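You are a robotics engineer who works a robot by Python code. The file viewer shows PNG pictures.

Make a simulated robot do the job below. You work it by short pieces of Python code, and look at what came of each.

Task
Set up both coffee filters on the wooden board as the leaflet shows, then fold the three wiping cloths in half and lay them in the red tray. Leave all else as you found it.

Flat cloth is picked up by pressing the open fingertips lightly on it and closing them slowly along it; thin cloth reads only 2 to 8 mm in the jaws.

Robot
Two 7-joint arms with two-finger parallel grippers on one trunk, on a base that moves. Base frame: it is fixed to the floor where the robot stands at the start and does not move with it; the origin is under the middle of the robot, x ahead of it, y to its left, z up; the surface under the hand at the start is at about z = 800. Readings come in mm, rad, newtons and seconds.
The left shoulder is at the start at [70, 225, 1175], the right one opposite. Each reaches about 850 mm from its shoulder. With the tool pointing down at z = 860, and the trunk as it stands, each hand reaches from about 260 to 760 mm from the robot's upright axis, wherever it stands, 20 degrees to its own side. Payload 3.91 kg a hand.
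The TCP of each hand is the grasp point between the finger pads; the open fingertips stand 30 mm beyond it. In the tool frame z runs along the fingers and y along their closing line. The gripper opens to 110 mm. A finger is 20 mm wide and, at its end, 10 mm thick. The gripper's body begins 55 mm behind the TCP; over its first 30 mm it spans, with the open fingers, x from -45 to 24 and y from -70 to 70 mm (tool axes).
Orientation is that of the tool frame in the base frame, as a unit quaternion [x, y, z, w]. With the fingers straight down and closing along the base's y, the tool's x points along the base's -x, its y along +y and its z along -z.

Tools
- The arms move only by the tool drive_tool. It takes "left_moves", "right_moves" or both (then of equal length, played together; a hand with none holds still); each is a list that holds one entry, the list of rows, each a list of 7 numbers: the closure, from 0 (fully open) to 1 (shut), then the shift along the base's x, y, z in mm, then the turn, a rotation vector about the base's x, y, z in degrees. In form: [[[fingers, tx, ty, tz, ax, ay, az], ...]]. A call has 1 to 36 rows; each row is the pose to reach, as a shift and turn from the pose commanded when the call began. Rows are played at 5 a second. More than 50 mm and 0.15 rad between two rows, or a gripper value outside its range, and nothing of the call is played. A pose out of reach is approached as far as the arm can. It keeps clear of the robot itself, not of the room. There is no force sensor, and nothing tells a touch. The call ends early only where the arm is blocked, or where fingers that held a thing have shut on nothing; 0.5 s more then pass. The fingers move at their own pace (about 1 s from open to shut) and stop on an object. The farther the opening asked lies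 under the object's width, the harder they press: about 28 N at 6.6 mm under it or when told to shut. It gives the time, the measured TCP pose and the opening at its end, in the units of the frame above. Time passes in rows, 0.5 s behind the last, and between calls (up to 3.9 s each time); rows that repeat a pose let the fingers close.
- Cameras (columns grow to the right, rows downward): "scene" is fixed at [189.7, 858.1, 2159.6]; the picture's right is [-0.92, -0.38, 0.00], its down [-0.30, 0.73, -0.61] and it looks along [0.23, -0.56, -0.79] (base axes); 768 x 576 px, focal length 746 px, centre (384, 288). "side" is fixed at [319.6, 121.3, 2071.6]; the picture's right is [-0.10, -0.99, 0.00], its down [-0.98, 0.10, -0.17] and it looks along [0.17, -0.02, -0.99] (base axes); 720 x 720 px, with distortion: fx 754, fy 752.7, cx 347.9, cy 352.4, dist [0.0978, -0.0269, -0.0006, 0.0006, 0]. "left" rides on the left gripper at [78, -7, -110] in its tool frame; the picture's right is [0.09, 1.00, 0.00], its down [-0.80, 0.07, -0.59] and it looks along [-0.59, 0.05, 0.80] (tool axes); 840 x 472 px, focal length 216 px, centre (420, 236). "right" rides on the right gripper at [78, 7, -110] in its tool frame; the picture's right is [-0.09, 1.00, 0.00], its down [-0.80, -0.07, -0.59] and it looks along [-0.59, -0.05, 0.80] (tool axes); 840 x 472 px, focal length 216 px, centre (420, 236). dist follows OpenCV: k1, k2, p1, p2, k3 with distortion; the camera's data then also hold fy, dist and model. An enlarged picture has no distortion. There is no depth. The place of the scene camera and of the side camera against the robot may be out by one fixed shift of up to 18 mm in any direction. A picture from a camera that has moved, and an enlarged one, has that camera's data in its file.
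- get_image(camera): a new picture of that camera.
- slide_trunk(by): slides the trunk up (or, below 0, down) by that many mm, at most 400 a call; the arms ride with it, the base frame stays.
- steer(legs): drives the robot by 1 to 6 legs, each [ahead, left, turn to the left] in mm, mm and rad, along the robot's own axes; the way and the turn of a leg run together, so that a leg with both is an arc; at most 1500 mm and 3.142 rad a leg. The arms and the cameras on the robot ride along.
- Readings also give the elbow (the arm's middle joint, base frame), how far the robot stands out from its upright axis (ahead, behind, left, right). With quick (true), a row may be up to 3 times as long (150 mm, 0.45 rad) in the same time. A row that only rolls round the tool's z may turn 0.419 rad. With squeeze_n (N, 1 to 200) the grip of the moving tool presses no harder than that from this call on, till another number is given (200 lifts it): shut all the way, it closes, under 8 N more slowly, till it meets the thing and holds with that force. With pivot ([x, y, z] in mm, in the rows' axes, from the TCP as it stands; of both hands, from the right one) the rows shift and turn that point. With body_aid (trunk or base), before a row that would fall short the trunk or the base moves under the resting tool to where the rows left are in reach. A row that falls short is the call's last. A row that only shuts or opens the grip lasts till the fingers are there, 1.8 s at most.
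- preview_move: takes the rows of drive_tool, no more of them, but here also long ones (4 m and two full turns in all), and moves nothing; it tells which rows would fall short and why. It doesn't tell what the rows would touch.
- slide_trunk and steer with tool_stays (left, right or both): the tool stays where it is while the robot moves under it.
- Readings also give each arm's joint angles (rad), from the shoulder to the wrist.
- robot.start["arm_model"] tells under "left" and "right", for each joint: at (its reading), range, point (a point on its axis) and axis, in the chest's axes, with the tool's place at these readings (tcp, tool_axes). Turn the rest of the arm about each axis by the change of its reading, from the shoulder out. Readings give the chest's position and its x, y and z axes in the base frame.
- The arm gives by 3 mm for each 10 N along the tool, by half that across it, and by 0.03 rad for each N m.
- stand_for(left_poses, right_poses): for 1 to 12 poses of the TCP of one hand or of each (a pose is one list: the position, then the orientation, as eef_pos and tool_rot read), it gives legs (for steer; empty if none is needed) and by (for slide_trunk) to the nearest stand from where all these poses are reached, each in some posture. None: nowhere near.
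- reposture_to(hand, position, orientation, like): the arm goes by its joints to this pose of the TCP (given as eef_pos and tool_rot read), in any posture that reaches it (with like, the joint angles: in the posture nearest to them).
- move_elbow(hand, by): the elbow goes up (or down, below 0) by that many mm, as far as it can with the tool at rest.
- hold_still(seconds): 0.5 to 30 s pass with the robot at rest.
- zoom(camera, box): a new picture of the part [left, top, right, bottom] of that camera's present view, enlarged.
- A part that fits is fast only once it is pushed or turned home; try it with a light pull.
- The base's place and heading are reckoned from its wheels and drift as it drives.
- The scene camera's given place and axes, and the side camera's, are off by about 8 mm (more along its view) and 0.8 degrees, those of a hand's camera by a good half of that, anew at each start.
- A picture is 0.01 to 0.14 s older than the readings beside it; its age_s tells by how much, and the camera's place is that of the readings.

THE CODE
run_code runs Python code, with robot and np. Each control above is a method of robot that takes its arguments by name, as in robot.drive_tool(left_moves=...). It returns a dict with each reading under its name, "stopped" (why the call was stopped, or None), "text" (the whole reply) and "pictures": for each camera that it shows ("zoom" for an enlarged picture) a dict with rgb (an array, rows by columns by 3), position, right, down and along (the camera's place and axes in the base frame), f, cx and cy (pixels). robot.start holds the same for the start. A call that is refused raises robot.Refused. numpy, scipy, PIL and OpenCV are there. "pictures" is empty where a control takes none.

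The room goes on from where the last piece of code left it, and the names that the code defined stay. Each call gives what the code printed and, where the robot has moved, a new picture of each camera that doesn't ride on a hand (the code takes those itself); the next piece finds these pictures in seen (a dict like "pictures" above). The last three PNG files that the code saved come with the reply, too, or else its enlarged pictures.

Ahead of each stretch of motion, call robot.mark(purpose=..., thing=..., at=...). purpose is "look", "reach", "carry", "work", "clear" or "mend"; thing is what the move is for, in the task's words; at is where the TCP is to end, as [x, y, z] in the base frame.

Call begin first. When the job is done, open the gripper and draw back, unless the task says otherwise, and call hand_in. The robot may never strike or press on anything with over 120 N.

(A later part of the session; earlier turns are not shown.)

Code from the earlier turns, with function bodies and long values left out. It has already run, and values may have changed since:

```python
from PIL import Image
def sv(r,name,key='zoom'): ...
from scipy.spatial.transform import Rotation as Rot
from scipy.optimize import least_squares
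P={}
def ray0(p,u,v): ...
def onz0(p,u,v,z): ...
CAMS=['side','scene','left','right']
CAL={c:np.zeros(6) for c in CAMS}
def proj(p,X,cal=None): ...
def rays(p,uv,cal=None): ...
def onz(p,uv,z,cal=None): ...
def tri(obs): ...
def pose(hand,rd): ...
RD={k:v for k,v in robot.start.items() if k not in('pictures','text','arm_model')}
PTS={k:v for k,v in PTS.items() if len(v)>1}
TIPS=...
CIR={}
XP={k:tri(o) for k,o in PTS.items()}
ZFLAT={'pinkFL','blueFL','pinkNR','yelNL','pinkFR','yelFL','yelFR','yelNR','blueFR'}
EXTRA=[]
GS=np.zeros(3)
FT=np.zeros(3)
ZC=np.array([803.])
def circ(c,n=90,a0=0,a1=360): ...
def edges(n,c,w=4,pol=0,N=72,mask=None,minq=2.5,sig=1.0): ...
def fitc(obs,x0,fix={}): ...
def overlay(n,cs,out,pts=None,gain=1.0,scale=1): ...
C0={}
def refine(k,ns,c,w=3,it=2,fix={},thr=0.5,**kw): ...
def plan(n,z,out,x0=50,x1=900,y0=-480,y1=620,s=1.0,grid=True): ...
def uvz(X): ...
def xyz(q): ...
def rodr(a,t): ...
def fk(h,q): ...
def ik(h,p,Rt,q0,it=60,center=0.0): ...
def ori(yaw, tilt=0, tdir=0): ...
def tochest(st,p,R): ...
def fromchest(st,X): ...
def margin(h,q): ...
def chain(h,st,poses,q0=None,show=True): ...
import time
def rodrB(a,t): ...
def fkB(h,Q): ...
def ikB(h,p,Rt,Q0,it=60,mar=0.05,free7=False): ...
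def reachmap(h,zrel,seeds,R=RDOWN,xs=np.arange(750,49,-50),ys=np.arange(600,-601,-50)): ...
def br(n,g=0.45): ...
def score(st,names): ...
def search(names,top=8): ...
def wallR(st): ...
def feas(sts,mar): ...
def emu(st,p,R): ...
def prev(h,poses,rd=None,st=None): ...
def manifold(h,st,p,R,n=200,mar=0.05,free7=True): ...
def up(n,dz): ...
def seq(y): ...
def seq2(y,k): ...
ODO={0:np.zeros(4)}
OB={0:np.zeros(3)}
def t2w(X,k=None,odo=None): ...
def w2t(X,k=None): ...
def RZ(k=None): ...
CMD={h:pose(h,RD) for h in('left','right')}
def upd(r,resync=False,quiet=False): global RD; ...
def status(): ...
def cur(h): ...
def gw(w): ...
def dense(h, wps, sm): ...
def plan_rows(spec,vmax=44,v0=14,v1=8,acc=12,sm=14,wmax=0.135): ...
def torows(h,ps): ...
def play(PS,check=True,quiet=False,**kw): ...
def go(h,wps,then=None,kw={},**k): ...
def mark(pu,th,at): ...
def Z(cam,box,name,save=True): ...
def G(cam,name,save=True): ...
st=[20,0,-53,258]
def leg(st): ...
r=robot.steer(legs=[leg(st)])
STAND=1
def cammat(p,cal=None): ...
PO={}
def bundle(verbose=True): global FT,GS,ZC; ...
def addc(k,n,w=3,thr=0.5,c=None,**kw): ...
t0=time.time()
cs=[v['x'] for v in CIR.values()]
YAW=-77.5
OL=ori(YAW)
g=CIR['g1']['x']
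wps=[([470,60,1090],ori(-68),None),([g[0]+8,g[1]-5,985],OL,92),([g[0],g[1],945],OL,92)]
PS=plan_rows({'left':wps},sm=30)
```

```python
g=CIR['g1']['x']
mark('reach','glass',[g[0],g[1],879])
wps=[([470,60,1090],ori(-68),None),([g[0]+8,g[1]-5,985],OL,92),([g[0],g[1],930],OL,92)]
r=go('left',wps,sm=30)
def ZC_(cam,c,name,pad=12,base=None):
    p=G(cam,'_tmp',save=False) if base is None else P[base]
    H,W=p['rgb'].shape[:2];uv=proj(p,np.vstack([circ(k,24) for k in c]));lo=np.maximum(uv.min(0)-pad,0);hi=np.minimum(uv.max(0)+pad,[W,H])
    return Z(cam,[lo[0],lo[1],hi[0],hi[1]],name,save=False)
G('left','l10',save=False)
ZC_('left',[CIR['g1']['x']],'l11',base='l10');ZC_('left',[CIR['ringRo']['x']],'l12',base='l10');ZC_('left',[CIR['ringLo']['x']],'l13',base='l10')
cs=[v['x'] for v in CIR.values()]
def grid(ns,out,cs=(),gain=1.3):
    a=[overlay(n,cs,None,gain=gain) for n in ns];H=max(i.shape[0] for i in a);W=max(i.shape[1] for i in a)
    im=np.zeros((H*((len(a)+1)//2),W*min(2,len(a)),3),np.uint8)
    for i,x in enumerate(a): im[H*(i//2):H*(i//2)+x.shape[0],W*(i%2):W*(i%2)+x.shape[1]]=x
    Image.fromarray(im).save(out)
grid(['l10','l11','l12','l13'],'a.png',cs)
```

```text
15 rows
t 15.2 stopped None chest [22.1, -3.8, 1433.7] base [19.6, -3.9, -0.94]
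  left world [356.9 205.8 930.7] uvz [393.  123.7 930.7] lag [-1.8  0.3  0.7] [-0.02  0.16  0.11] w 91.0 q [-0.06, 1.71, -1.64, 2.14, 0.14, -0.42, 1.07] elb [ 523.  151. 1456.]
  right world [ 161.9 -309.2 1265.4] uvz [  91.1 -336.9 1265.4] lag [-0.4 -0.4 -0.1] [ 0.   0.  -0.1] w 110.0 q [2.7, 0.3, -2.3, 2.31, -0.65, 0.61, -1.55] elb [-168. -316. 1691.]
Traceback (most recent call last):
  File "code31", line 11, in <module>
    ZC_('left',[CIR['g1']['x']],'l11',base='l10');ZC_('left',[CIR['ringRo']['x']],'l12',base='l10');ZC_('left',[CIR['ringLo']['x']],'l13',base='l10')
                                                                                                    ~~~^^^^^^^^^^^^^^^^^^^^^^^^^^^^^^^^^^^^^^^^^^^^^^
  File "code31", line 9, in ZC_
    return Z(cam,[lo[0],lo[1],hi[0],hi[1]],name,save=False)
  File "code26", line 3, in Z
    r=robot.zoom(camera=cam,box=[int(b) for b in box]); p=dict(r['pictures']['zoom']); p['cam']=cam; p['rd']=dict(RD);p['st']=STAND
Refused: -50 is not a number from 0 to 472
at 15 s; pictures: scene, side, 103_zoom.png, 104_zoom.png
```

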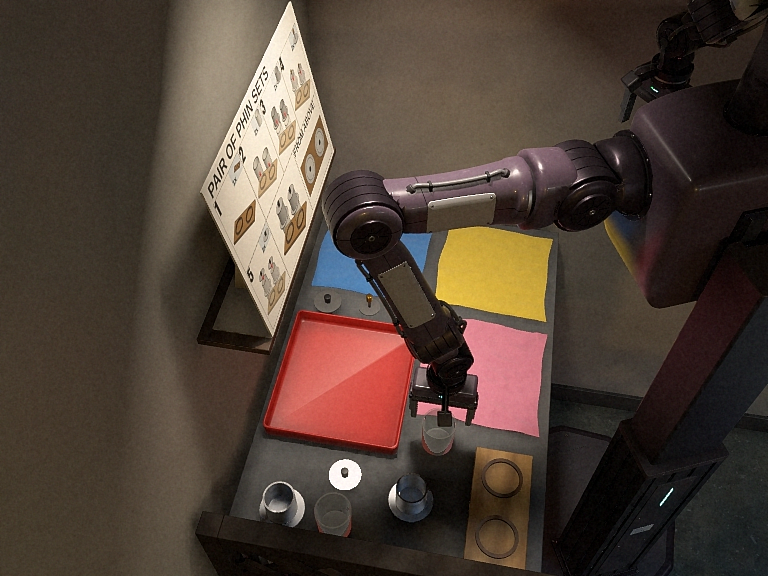

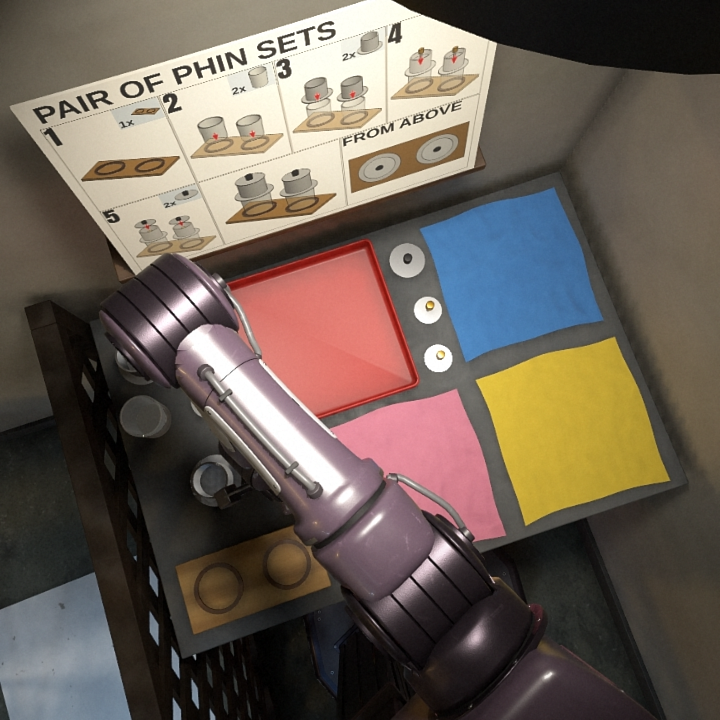

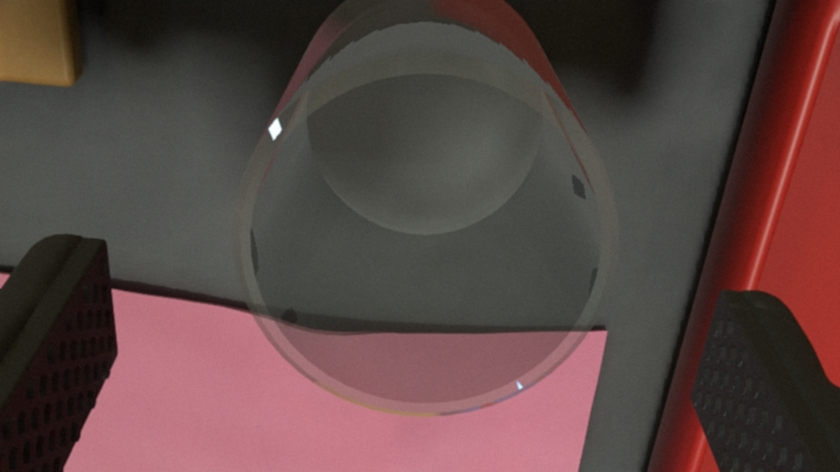

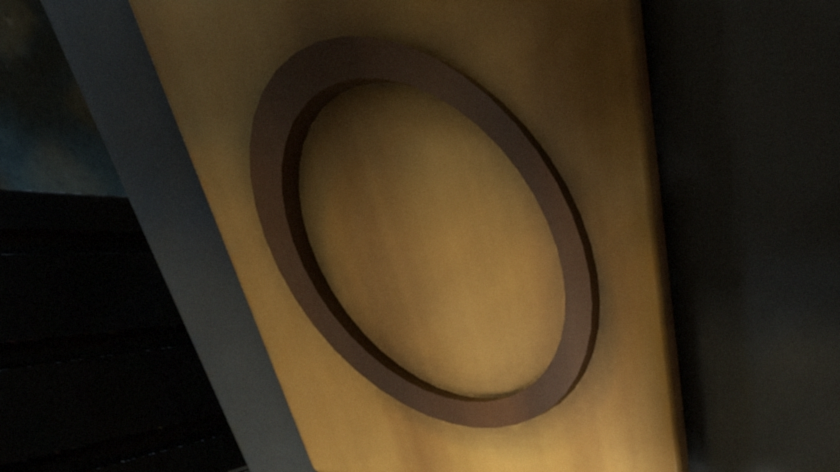

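```python
def grid(ns,out,cs=(),gain=1.3):
    a=[overlay(n,cs,None,gain=gain) for n in ns];H=max(i.shape[0] for i in a);W=max(i.shape[1] for i in a)
    im=np.zeros((H*((len(a)+1)//2),W*min(2,len(a)),3),np.uint8)
    for i,x in enumerate(a): im[H*(i//2):H*(i//2)+x.shape[0],W*(i%2):W*(i%2)+x.shape[1]]=x
    Image.fromarray(im).save(out)
PTS['pinkFL'].append(('l11',(607,331)))
TIPS+=[('l11',(10,-1),(105,240)),('l11',(-10,-1),(118,354)),('l11',(10,1),(723,291)),('l11',(-10,1),(691,398))]
CIR['g1']['obs'].append(('l11',np.array([(236,230),(619,245),(428,415),(430,52),(300,378),(560,365)],float)))
CIR['ringRo']['obs'].append(('l12',np.array([(250,160),(355,36),(592,300),(500,427),(330,342),(500,104)],float)))
CIR['ringRi']['obs'].append(('l12',np.array([(282,175),(372,78),(565,300),(490,399),(350,339),(490,133)],float)))
s=bundle(False)
addc('g1','l11',4,minq=0.7);addc('ringRo','l12',2,minq=0.8);addc('ringRi','l12',2,minq=0.8)
s=bundle()
cs=[v['x'] for v in CIR.values()];grid(['l10','l11','l12'],'a.png',cs,gain=1.6)
```

```text
g1 l11 58 [ 0.1 -0.3  0.  -0.1]
ringRo l12 63 [-0.1 -0.2  0.  -0.1]
ringRi l12 35 [ 0.2  0.2  0.  -0. ]
  pt yelNR r0 [0.5 3.6]
  tip l11 [4.1 0.1]
  tip l11 [-0.3  6.8]
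  tip l11 [-0.4  6. ]
  c g2 s3 62 rms 0.41 mean 0.07
  c lidB r7 57 rms 0.56 mean 0.50
  c ringLo s2 72 rms 0.36 mean 0.19
  c ringLo c2 38 rms 0.50 mean -0.08
  c ringLo c12 61 rms 0.37 mean -0.30
  c ringLi s2 69 rms 0.39 mean -0.24
  c ringLi c12 47 rms 0.38 mean 0.31
  c ringLi s17 60 rms 0.37 mean -0.28
  c ringRo s17 68 rms 0.36 mean 0.24
cost 196.0 {'side': [-3.12, -10.45, -11.59, 0.19, 0.06, 0.2], 'scene': [-12.48, -5.06, -0.13, 0.14, -0.05, -0.31], 'left': [2.79, 4.95, -1.42, -0.02, 0.35, 0.21], 'right': [1.23, -1.6, 5.97, -0.09, -0.06, 0.01]} [-0.18  1.6   0.06] [805.2] odo {1: [1.85, -3.5, 0.92, 0.0]} po {('left', 0.0): [1.5, -0.5, 0.4], ('left', 11.1): [-1.3, 2.3, -0.2], ('right', 0.0): [0.2, -0.5, -0.2], ('right', 3.6): [0.6, -1.0, 0.4], ('left', 15.2): [-2.7, 2.5, -0.5]}
{'chA': [577.4, 448.1, 866.5, 29.0], 'chB': [362.1, 339.8, 867.5, 29.1], 'flA': [577.3, 448.2, 810.2, 42.1], 'flB': [362.0, 339.7, 811.0, 42.1], 'g1': [359.1, 204.8, 881.4, 33.0], 'g2': [473.7, 437.6, 879.7, 32.7], 'lidA': [497.4, 341.3, 808.4, 31.1], 'lidB': [706.4, -21.9, 807.2, 31.3], 'pr1': [527.9, -54.6, 803.9, 24.1], 'pr2': [614.5, -47.5, 803.7, 24.0], 'ringLo': [192.3, 345.7, 818.6, 39.4], 'ringLi': [192.4, 345.7, 818.1, 31.9], 'ringRo': [216.7, 234.2, 818.9, 39.3], 'ringRi': [216.8, 234.5, 818.6, 32.0]}
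at 15 s; pictures: a.png
```

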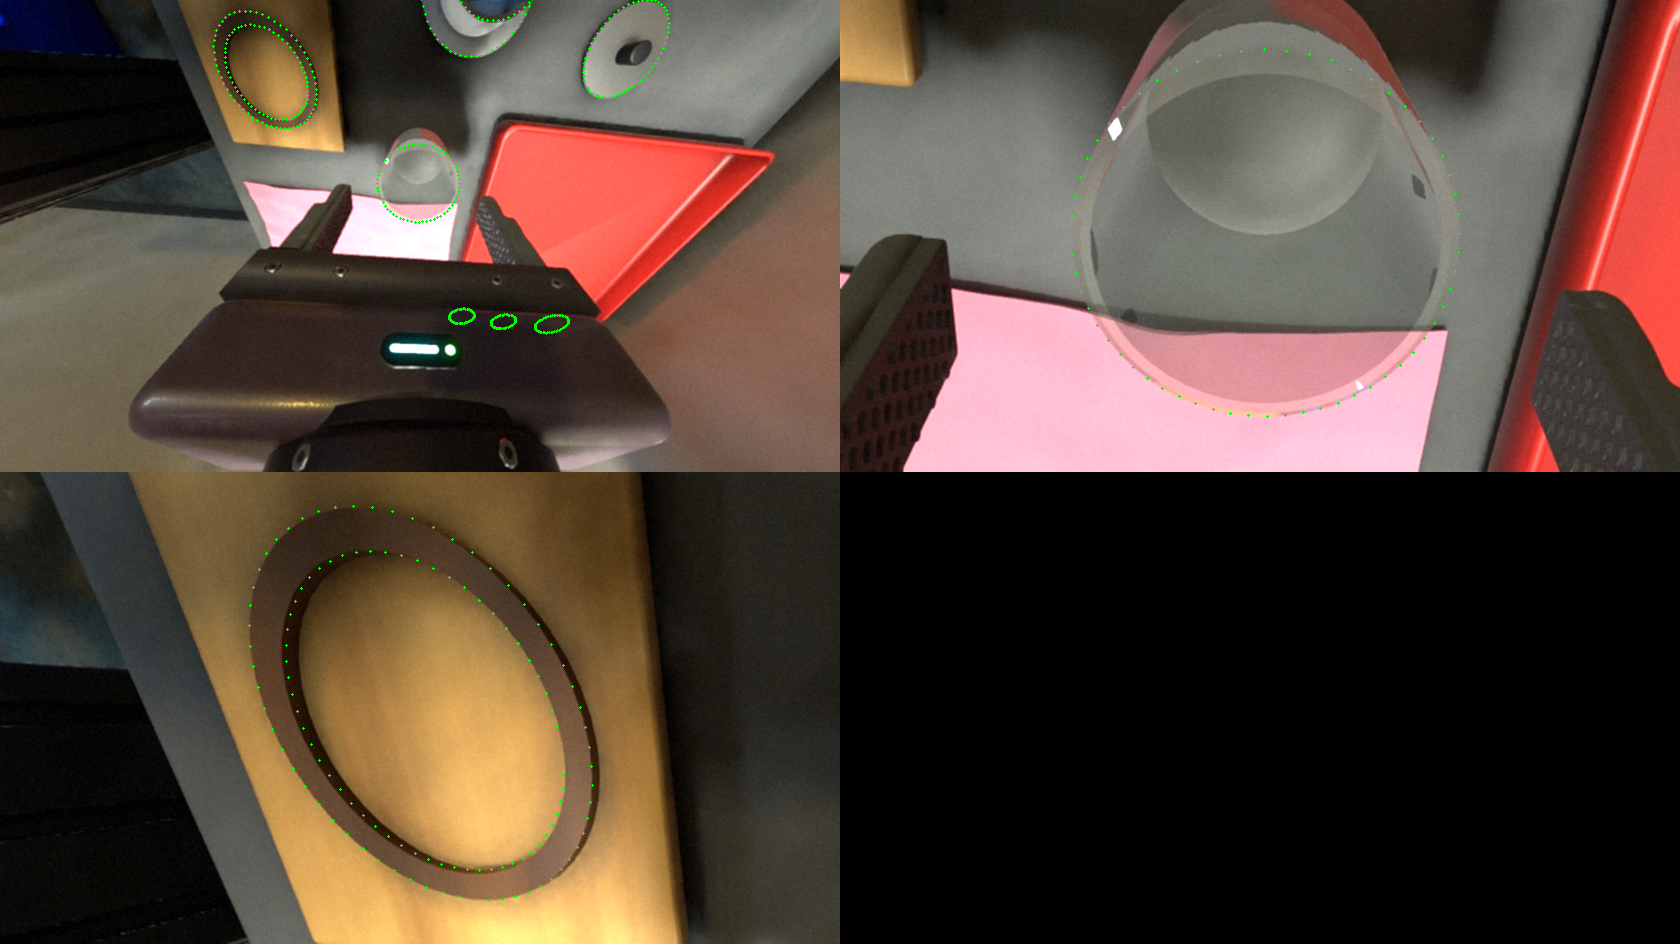

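```python
def wpose(p,cal=None):
    h=p['cam'];t,R=pose(h,p['rd']);k=p.get('st',0);od=ODO if cal is None else cal.get('odo',ODO);po=PO if cal is None else cal.get('po',PO)
    return t2w(t,k,od)+po.get((h,p['rd']['time']),0),Rot.from_euler('z',od[k][2],degrees=True)*R
TIPS2=list(TIPS);TIPS=[]
def tipres(cal,xp,ci,zc):
    r=[]
    for n,(tx,sy),uv in TIPS2:
        p=P[n];h=p['cam'];t,R=wpose(p,cal);w=p['rd'][h+'_gripper_width']
        r+=list((proj(p,t+R.apply([np.sign(tx)*9.7,sy*(w/2+0.3),30]),cal)[0]-uv)/3.)
    return r
EXTRA[:]=[tipres]
ZC_('left',[CIR['lidA']['x']],'l13',base='l10');addc('lidA','l13',6)
s=bundle(False);s=bundle();print(np.round(np.array(tipres(CAL,0,0,0))*3,1))
```

```text
lidA l13 47 [-0.2 -0.9  0.   0.1]
  pt yelNR r0 [0.6 3.1]
  c g2 s3 62 rms 0.41 mean 0.07
  c lidB r7 57 rms 0.54 mean 0.49
  c ringLo s2 72 rms 0.36 mean 0.18
  c ringLo c2 38 rms 0.50 mean -0.07
  c ringLo c12 61 rms 0.37 mean -0.29
  c ringLi s2 69 rms 0.40 mean -0.24
  c ringLi c12 47 rms 0.39 mean 0.31
  c ringLi s17 60 rms 0.38 mean -0.29
  c ringRo s17 68 rms 0.35 mean 0.24
  c ringRi s17 67 rms 0.36 mean -0.21
cost 177.4 {'side': [-5.67, -9.85, -6.77, 0.17, 0.14, 0.16], 'scene': [-13.01, -0.23, 3.95, 0.22, -0.03, -0.35], 'left': [2.46, 3.69, 2.08, -0.12, 0.4, 0.21], 'right': [0.91, -1.32, 9.29, 0.19, 0.05, -0.04]} [-0. -0. -0.] [802.7] odo {1: [-0.96, 0.54, 1.01, -0.04]} po {('left', 0.0): [-0.1, -0.1, 0.2], ('left', 11.1): [-0.1, -0.1, -0.2], ('right', 0.0): [-0.3, 0.0, -0.2], ('right', 3.6): [0.4, 0.0, 0.2], ('left', 15.2): [0.1, 0.1, 0.1]}
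{'chA': [576.8, 448.4, 863.1, 29.0], 'chB': [361.9, 340.1, 864.1, 29.0], 'flA': [576.7, 448.4, 806.9, 42.0], 'flB': [361.8, 340.0, 807.9, 42.0], 'g1': [359.0, 205.5, 878.3, 33.0], 'g2': [473.3, 437.9, 876.4, 32.7], 'lidA': [496.9, 341.5, 805.2, 31.1], 'lidB': [705.7, -20.8, 804.9, 31.3], 'pr1': [527.6, -53.7, 801.3, 24.0], 'pr2': [614.0, -46.5, 801.1, 24.0], 'ringLo': [192.4, 345.9, 815.5, 39.4], 'ringLi': [192.5, 345.9, 815.0, 31.8], 'ringRo': [216.8, 234.7, 816.1, 39.2], 'ringRi': [216.9, 234.9, 815.7, 31.9]}
[-0.6 -0.7  0.9 -0.5 -0.4 -0.3 -1.1  2.8  2.1  3.1  2.   4.6  1.1  2.7
  1.1  4.5 -1.8 -7.6 -2.1 -4.6 -2.8 -9.3 -1.6 -6.6]
at 15 s; pictures: 106_zoom.png
```

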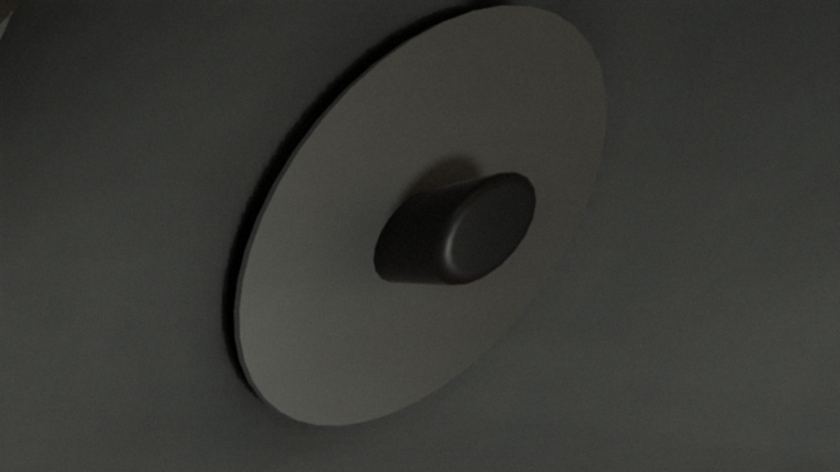

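```python
for n in('l0','l4','l6','l7','l8','l10','l11','l12','l13'):
    p=P[n];t,R=pose('left',p['rd']);cammat(p)
    print(n,R.inv().apply(np.array(p['position'])-t).round(2),np.round(R.inv().apply(p['along']),4),np.round(R.inv().apply(p['right']),4),p['f'],p['cx'],p['cy'],p['position'],p.get('age_s'))
r=robot.get_image(camera='left');print(r['text'],r['pictures']['left']['position'])
status()
```

```text
l0 [  78.32   -8.12 -110.43] [-0.5917  0.0531  0.8044] [8.98e-02 9.96e-01 2.00e-04] 216.0 420.0 236.0 [ 326.   309.1 1087.4] 0.031
l4 [  78.32   -8.12 -110.43] [-0.5917  0.0531  0.8044] [8.98e-02 9.96e-01 2.00e-04] 1456.5 1060.6 445.0 [ 326.   309.1 1087.4] 0.031
l6 [  78.44   -8.02 -110.37] [-0.5927  0.0523  0.8037] [0.0897 0.996  0.0014] 216.0 420.0 236.0 [ 326.6  309.2 1344.7] 0.015
l7 [  77.42   -7.83 -110.51] [-0.5929  0.0524  0.8035] [0.0905 0.996  0.0019] 216.0 420.0 236.0 [ 462.5  -83.  1345.4] 0.045
l8 [  77.42   -7.83 -110.51] [-0.5929  0.0524  0.8035] [0.0905 0.996  0.0019] 849.6 223.3 711.9 [ 462.5  -83.  1345.4] 0.045
l10 [  77.01   -7.46 -110.36] [-0.5928  0.0526  0.8036] [ 8.770e-02  9.962e-01 -4.000e-04] 216.0 420.0 236.0 [ 339.   272.  1041.2] 0.019
l11 [  77.01   -7.46 -110.36] [-0.5928  0.0526  0.8036] [ 8.770e-02  9.962e-01 -4.000e-04] 1019.5 431.8 481.4 [ 339.   272.  1041.2] 0.019
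l12 [  77.01   -7.46 -110.36] [-0.5928  0.0526  0.8036] [ 8.770e-02  9.962e-01 -4.000e-04] 723.1 938.9 786.7 [ 339.   272.  1041.2] 0.019
l13 [  77.01   -7.46 -110.36] [-0.5928  0.0526  0.8036] [ 8.770e-02  9.962e-01 -4.000e-04] 935.3 -469.9 1021.9 [ 339.   272.  1041.2] 0.019
taken [ 339.   272.  1041.2]
t 15.2 stopped None chest [22.1, -3.8, 1433.7] base [19.6, -3.9, -0.94]
  left world [357.1 204.7 930.8] uvz [392.9 122.5 930.8] lag [-1.8  0.3  0.7] [-0.02  0.16  0.11] w 91.0 q [-0.06, 1.71, -1.64, 2.14, 0.14, -0.42, 1.07] elb [ 522.  150. 1456.]
  right world [ 163.6 -310.9 1265.5] uvz [  92.4 -339.  1265.5] lag [-0.4 -0.4 -0.1] [ 0.   0.  -0.1] w 110.0 q [2.7, 0.3, -2.3, 2.31, -0.65, 0.61, -1.55] elb [-167. -319. 1691.]
at 15 s; pictures: none, as the robot has not moved
```

```python
CIT={}
for h,ns in(('left',('l0','l6','l7','l10')),('right',('r0','r6'))):
    o=[];Rs=[]
    for n in ns:
        p=P[n];cammat(p);t,R=pose(h,p['rd']);o.append(R.inv().apply(np.array(p['position'])-t));Rs.append(R.inv().as_matrix()@p['_R'])
    CIT[h]=(np.mean(o,0),Rot.from_matrix(Rs).mean());print(h,np.round(o,2))
CIT['left']=(np.array([77.8,-7.6,-110.4]),CIT['left'][1])
def tpose(p):
    cammat(p);h=p['cam'];R=Rot.from_matrix(p['_R'])*CIT[h][1].inv();return np.array(p['position'])-R.apply(CIT[h][0]),R
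def wpose(p,cal=None):
    h=p['cam'];t,R=tpose(p);k=p.get('st',0);od=ODO if cal is None else cal.get('odo',ODO);po=PO if cal is None else cal.get('po',PO)
    return t2w(t,k,od)+po.get((h,p['rd']['time']),0),Rot.from_euler('z',od[k][2],degrees=True)*R
s=bundle();print(np.round(np.array(tipres(CAL,0,0,0))*3,1))
t,R=wpose(P['l10']);print('tool',t.round(1),'cmd',cur('left')[0].round(1),np.degrees((R*OL.inv()).as_rotvec()).round(2))
OFF=cur('left')[0]-t;print(OFF.round(2))
```

```text
left [[  78.32   -8.12 -110.43]
 [  78.44   -8.02 -110.37]
 [  77.42   -7.83 -110.51]
 [  77.01   -7.46 -110.36]]
right [[  78.3     7.28 -110.01]
 [  78.57    6.62 -109.9 ]]
  pt yelNR r0 [0.6 3.1]
  c g2 s3 62 rms 0.41 mean 0.07
  c lidB r7 57 rms 0.54 mean 0.48
  c ringLo s2 72 rms 0.36 mean 0.18
  c ringLo c2 38 rms 0.50 mean -0.07
  c ringLo c12 61 rms 0.37 mean -0.29
  c ringLi s2 69 rms 0.40 mean -0.24
  c ringLi c12 47 rms 0.39 mean 0.31
  c ringLi s17 60 rms 0.38 mean -0.29
  c ringRo s17 68 rms 0.35 mean 0.24
  c ringRi s17 67 rms 0.36 mean -0.21
cost 166.1 {'side': [-5.58, -9.5, -6.3, 0.18, 0.13, 0.14], 'scene': [-12.5, 0.03, 4.47, 0.22, -0.05, -0.36], 'left': [2.2, 3.43, 1.99, -0.12, 0.42, 0.2], 'right': [1.29, -1.42, 9.28, 0.19, 0.05, -0.06]} [0. 0. 0.] [802.8] odo {1: [-0.73, 0.37, 1.02, -0.05]} po {('left', 0.0): [0.1, 0.0, 0.2], ('left', 11.1): [-0.1, 0.0, -0.3], ('right', 0.0): [-0.2, -0.1, -0.2], ('right', 3.6): [0.2, 0.1, 0.2], ('left', 15.2): [0.1, -0.0, 0.1]}
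{'chA': [576.5, 448.4, 863.2, 29.0], 'chB': [361.8, 340.1, 864.1, 29.0], 'flA': [576.4, 448.3, 807.0, 42.0], 'flB': [361.7, 340.0, 807.9, 42.0], 'g1': [358.9, 205.5, 878.3, 33.0], 'g2': [473.1, 437.8, 876.4, 32.7], 'lidA': [496.8, 341.5, 805.3, 31.1], 'lidB': [705.6, -20.6, 804.9, 31.2], 'pr1': [527.6, -53.5, 801.4, 24.0], 'pr2': [614.0, -46.3, 801.2, 24.0], 'ringLo': [192.3, 345.8, 815.5, 39.3], 'ringLi': [192.4, 345.8, 815.0, 31.8], 'ringRo': [216.7, 234.6, 816.1, 39.2], 'ringRi': [216.9, 234.9, 815.7, 31.9]}
[-0.3 -1.3  1.1 -1.1  0.   0.6 -0.9  3.6 -0.6 -0.7 -0.3  1.2  0.6 -0.8
  0.5  1.5  1.7 -0.8  0.9  1.3 -2.  -1.6 -0.9  0.1]
tool [357.7 203.8 930.8] cmd [359.1 204.3 930. ] [-0.02  0.09  0.19]
[ 1.43  0.5  -0.85]
at 15 s; pictures: none, as the robot has not moved
```

```python
def sync(h,n=None):
    p=G(h,'_s',save=False) if n is None else P[n]
    t,R=tpose(p);print('sync',h,(t-CMD[h][0]).round(1),np.degrees((R*CMD[h][1].inv()).as_rotvec()).round(2));CMD[h]=(t,R)
sync('left','l10')
g=CIR['g1']['x']
mark('reach','glass',[g[0],g[1],878])
r=go('left',[([g[0],g[1],905],OL,86),([g[0],g[1],878],OL,84)],then=0,sm=5,kw=dict(squeeze_n=20))
G('left','l14',save=False);ZC_('left',[g,[g[0],g[1],800,30]],'l15',base='l14');Z('scene',[385,365,505,470],'c15',save=False)
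grid(['l15','c15'],'a.png',[g])
print(wpose(P['l14'])[0])
```

```text
sync left [-1.5 -0.5  0.7] [-0.02  0.09  0.01]
5 rows
t 17.9 stopped None chest [21.7, -3.6, 1433.7] base [19.5, -3.9, -0.94]
  left world [358.8 206.4 878.7] uvz [394.9 123.8 878.7] lag [-0.1  0.9  0.7] [-0.09  0.07  0.29] w 65.3 q [-0.06, 1.54, -1.62, 1.96, 0.13, -0.42, 1.09] elb [ 521.  152. 1405.]
  right world [ 163.7 -311.  1265.5] uvz [  92.5 -339.  1265.5] lag [-0.6 -0.3  0. ] [ 0.   0.  -0.1] w 110.0 q [2.7, 0.3, -2.3, 2.31, -0.65, 0.61, -1.55] elb [-167. -319. 1691.]
[359.15387782 205.41517261 878.76406942]
at 18 s; pictures: scene, side, a.png
```

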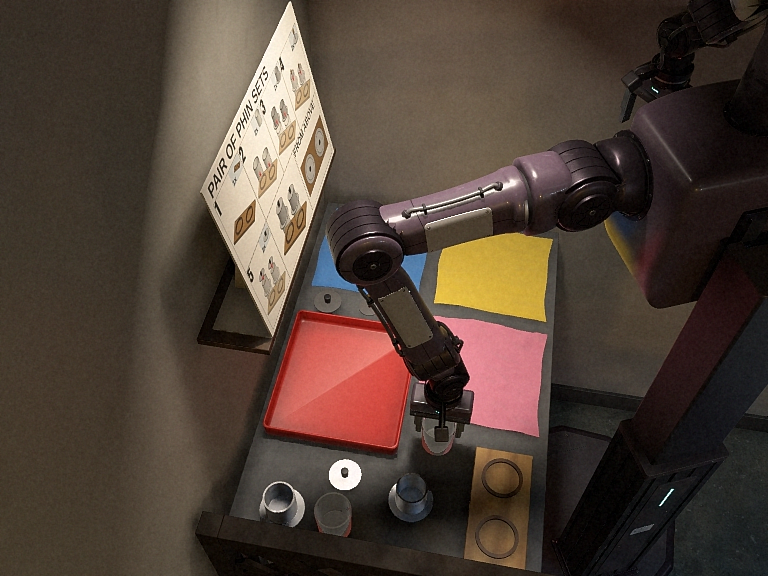

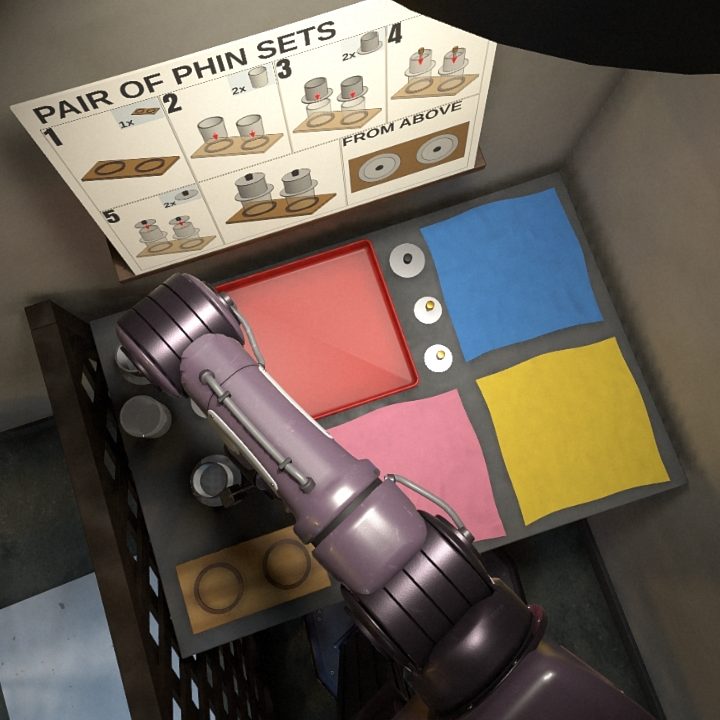

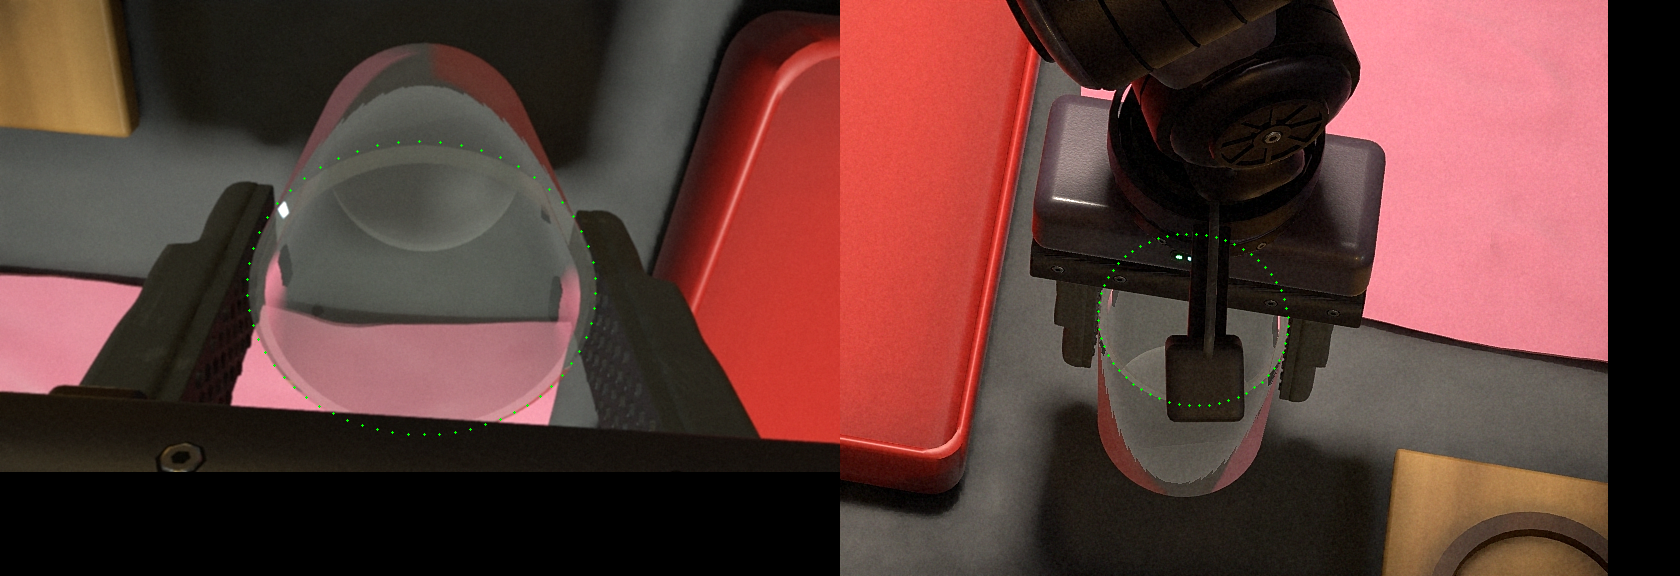

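```python
X=onz('l15',[(425,43),(345,80),(510,82)],800.5);print('foot r',np.hypot(*(X[:,:2]-g[:2]).T).round(1))
X=onz('c15',[(345,497),(259,430),(420,455)],800.5);print('foot r',np.hypot(*(X[:,:2]-g[:2]).T).round(1))
print('board',tri([('s17',(629,94)),('c12',(302,30))]).round(1),tri([('s2',(684,386)),('c12',(550,70))]).round(1))
rR=(CIR['ringRo']['x']+CIR['ringRi']['x'])/2
mark('carry','glass',[rR[0],rR[1],890])
r=go('left',[([g[0],g[1],922],),([rR[0],rR[1],922],),([rR[0],rR[1],903],)],sm=12,vmax=36)
G('left','l16',save=False);gh=[rR[0],rR[1],903,33];ZC_('left',[gh,CIR['ringRo']['x']],'l17',base='l16');Z('scene',[450,420,560,570],'c16',save=False);ZC_('left',[CIR['ringLo']['x']],'l18',base='l16')
grid(['l17','c16','l16','l18'],'a.png',[gh,CIR['ringRo']['x'],CIR['ringLo']['x']],gain=1.7)
print(wpose(P['l16'])[0])
```

```text
foot r [29.7 29.3 30.2]
foot r [30.2 29.7 31.5]
board [282.5 189.9 809. ] [176.3 167.  811.5]
9 rows
t 20.2 stopped None chest [21.5, -3.5, 1433.7] base [19.6, -3.9, -0.94]
  left world [216.2 235.  904.1] uvz [262.  182.7 904.1] lag [-0.6  0.3  1.1] [-0.09  0.07  0.13] w 65.3 q [-0.3, 1.33, -1.81, 2.04, 0.68, -0.62, 0.77] elb [ 497.  172. 1348.]
  right world [ 163.8 -311.2 1265.4] uvz [  92.5 -339.3 1265.4] lag [-0.5 -0.5 -0.1] [ 0.1   0.05 -0.1 ] w 110.0 q [2.7, 0.29, -2.3, 2.31, -0.65, 0.61, -1.55] elb [-167. -319. 1691.]
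[216.49040422 234.19556177 904.11152272]
at 20 s; pictures: scene, side, a.png
```

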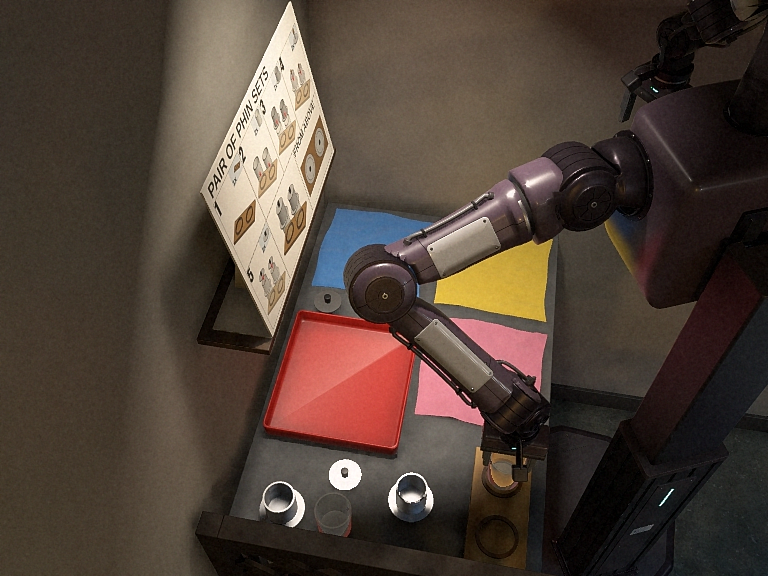

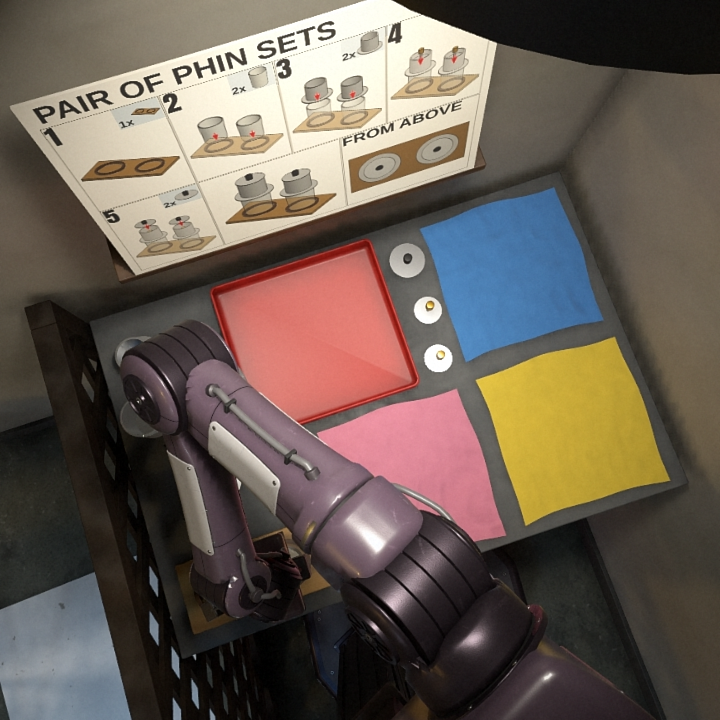

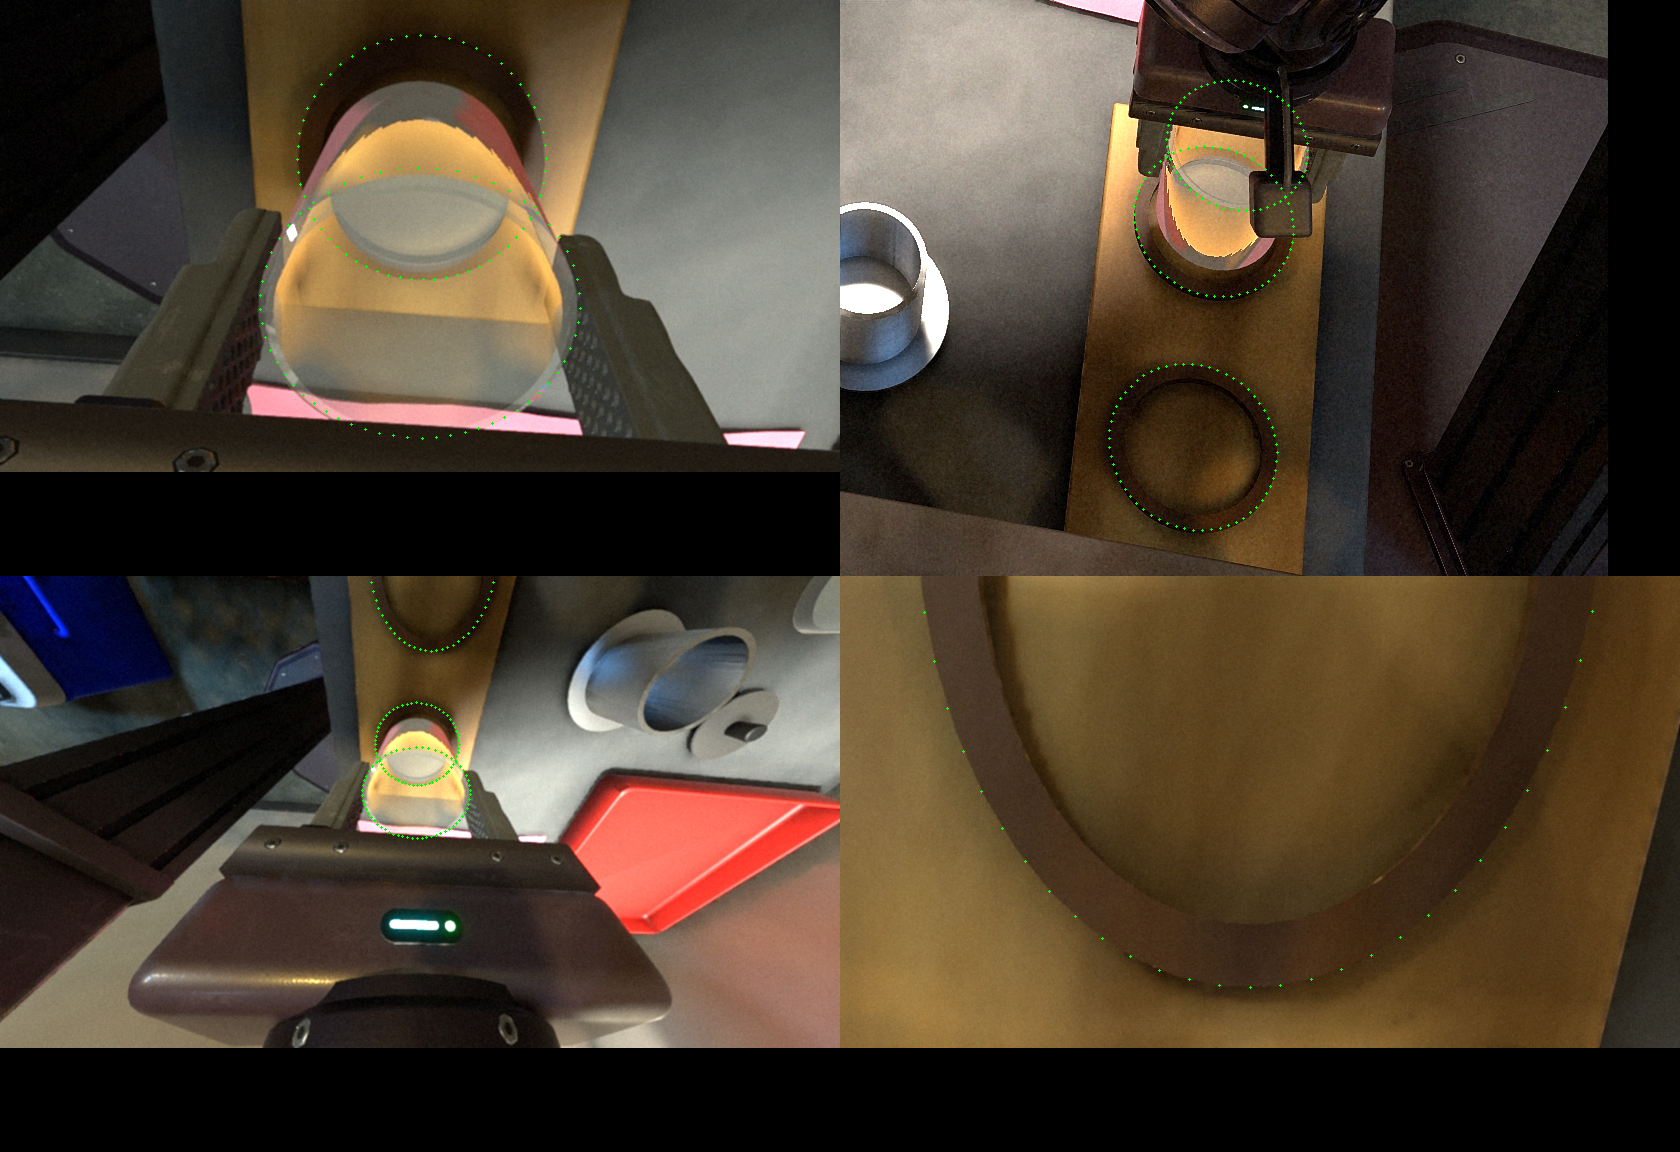

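```python
def loc(n,c,w=5,free=(),**kw):
    c=np.array(c,float);fx={i:c[i] for i in(2,3) if i not in free}
    for ww in(w,max(2,w//2)):
        u=edges(n,c,ww,**kw);c,e=fitc([(n,u)],c,fx)
    X=onz(P[n],u,c[2]);e=np.abs(np.hypot(X[:,0]-c[0],X[:,1]-c[1])-c[3]);print(n,c.round(2),len(u),'med %.2f'%np.median(e));return c,u
c1,u1=loc('l17',CIR['ringRo']['x'],minq=0.6,mask=lambda q:q[1]<185)
c2,u2=loc('l17',[rR[0],rR[1],903.6,33],minq=0.6,mask=lambda q:q[1]<400)
c3,u3=loc('l17',[rR[0],rR[1],825.8,29.7],w=6,minq=0.6,mask=lambda q:q[1]<135)
c4,u4=loc('l18',CIR['ringLo']['x'],w=10,minq=0.4)
overlay('l17',[c1,c2,c3],'a.png',pts=np.vstack([u1,u2,u3]),gain=1.8,scale=1.5);pass
```

```text
l17 [216.82 234.91 816.05  39.19] 26 med 0.29
l17 [216.53 233.91 903.6   33.  ] 28 med 0.07
l17 [216.22 234.26 825.8   29.7 ] 24 med 0.07
l18 [192.16 345.96 815.49  39.35] 34 med 0.06
at 20 s; pictures: a.png
```

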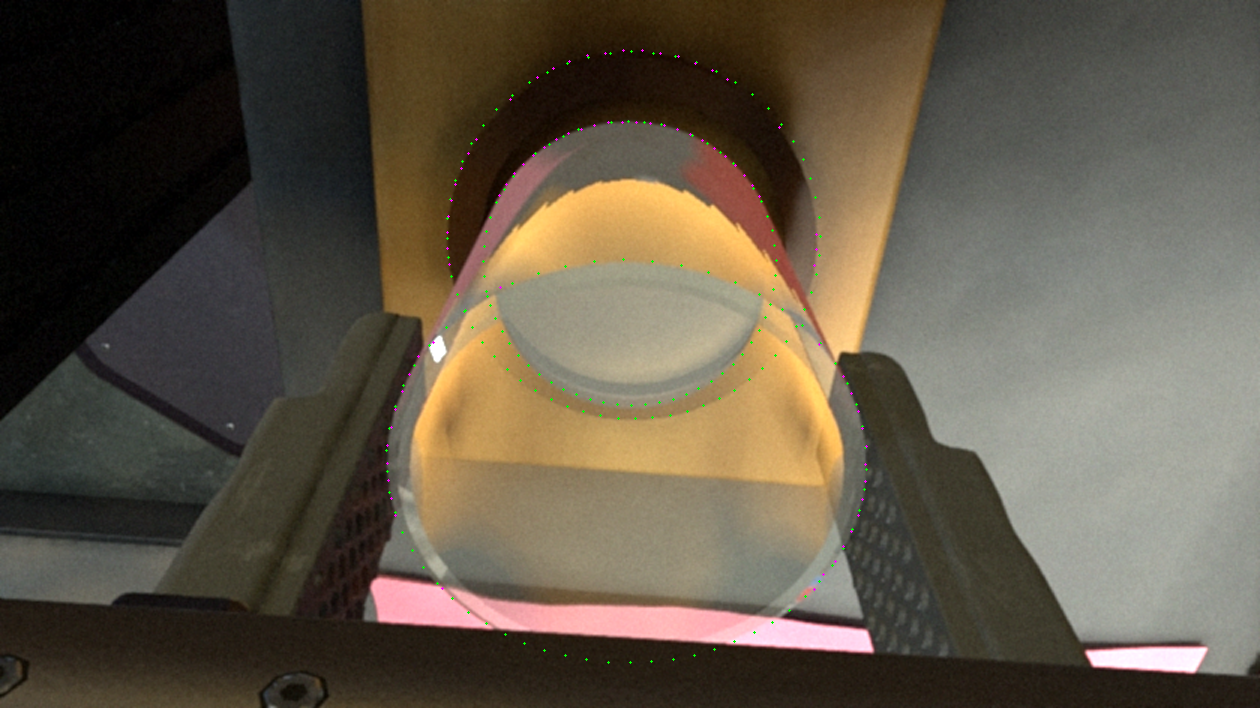

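```python
p,_=cur('left');tg=np.array([p[0]+0.6,p[1]+0.65,888.8])
r=go('left',[(tg,)],then=84,v0=6,v1=4,acc=4,kw=dict(quiet=True))
print(RD['left_eef_pos'],RD['left_gripper_width'])
G('left','l19',save=False);ZC_('left',[[rR[0],rR[1],890,33],CIR['ringRo']['x']],'l20',base='l19')
g2=CIR['g2']['x'];mark('reach','second glass',[g2[0],g2[1],880])
r=go('left',[([tg[0],tg[1],948],),([g2[0],g2[1],948],),([g2[0],g2[1],925],)],sm=12)
G('left','l21',save=False);ZC_('left',[g2],'l22',base='l21');ZC_('left',[CIR['chA']['x'],CIR['flA']['x']],'l23',base='l21');Z('scene',[450,420,560,570],'c17',save=False)
grid(['l20','c17','l22','l23'],'a.png',[[rR[0],rR[1],890,33],CIR['ringRo']['x'],g2,CIR['chA']['x'],CIR['flA']['x']],gain=1.5)
print(wpose(P['l21'])[0])
```

```text
4 rows
[222.0, 231.6, 889.4] 84.2
13 rows
t 24.5 stopped None chest [22.5, -2.7, 1433.7] base [19.6, -3.9, -0.94]
  left world [472.6 438.3 924.9] uvz [556.2 325.7 924.9] lag [-0.6  0.5 -0.1] [-0.16 -0.02  0.29] w 84.2 q [-0.33, 1.59, -1.79, 1.36, 0.56, 0.2, 1.26] elb [ 520.  158. 1423.]
  right world [ 163.8 -311.1 1265.5] uvz [  92.6 -339.2 1265.5] lag [-0.5 -0.4  0. ] [ 0.   0.  -0.1] w 110.0 q [2.7, 0.3, -2.31, 2.31, -0.65, 0.61, -1.55] elb [-168. -320. 1691.]
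[472.89489874 437.45237496 924.87178254]
at 24 s; pictures: scene, side, a.png
```

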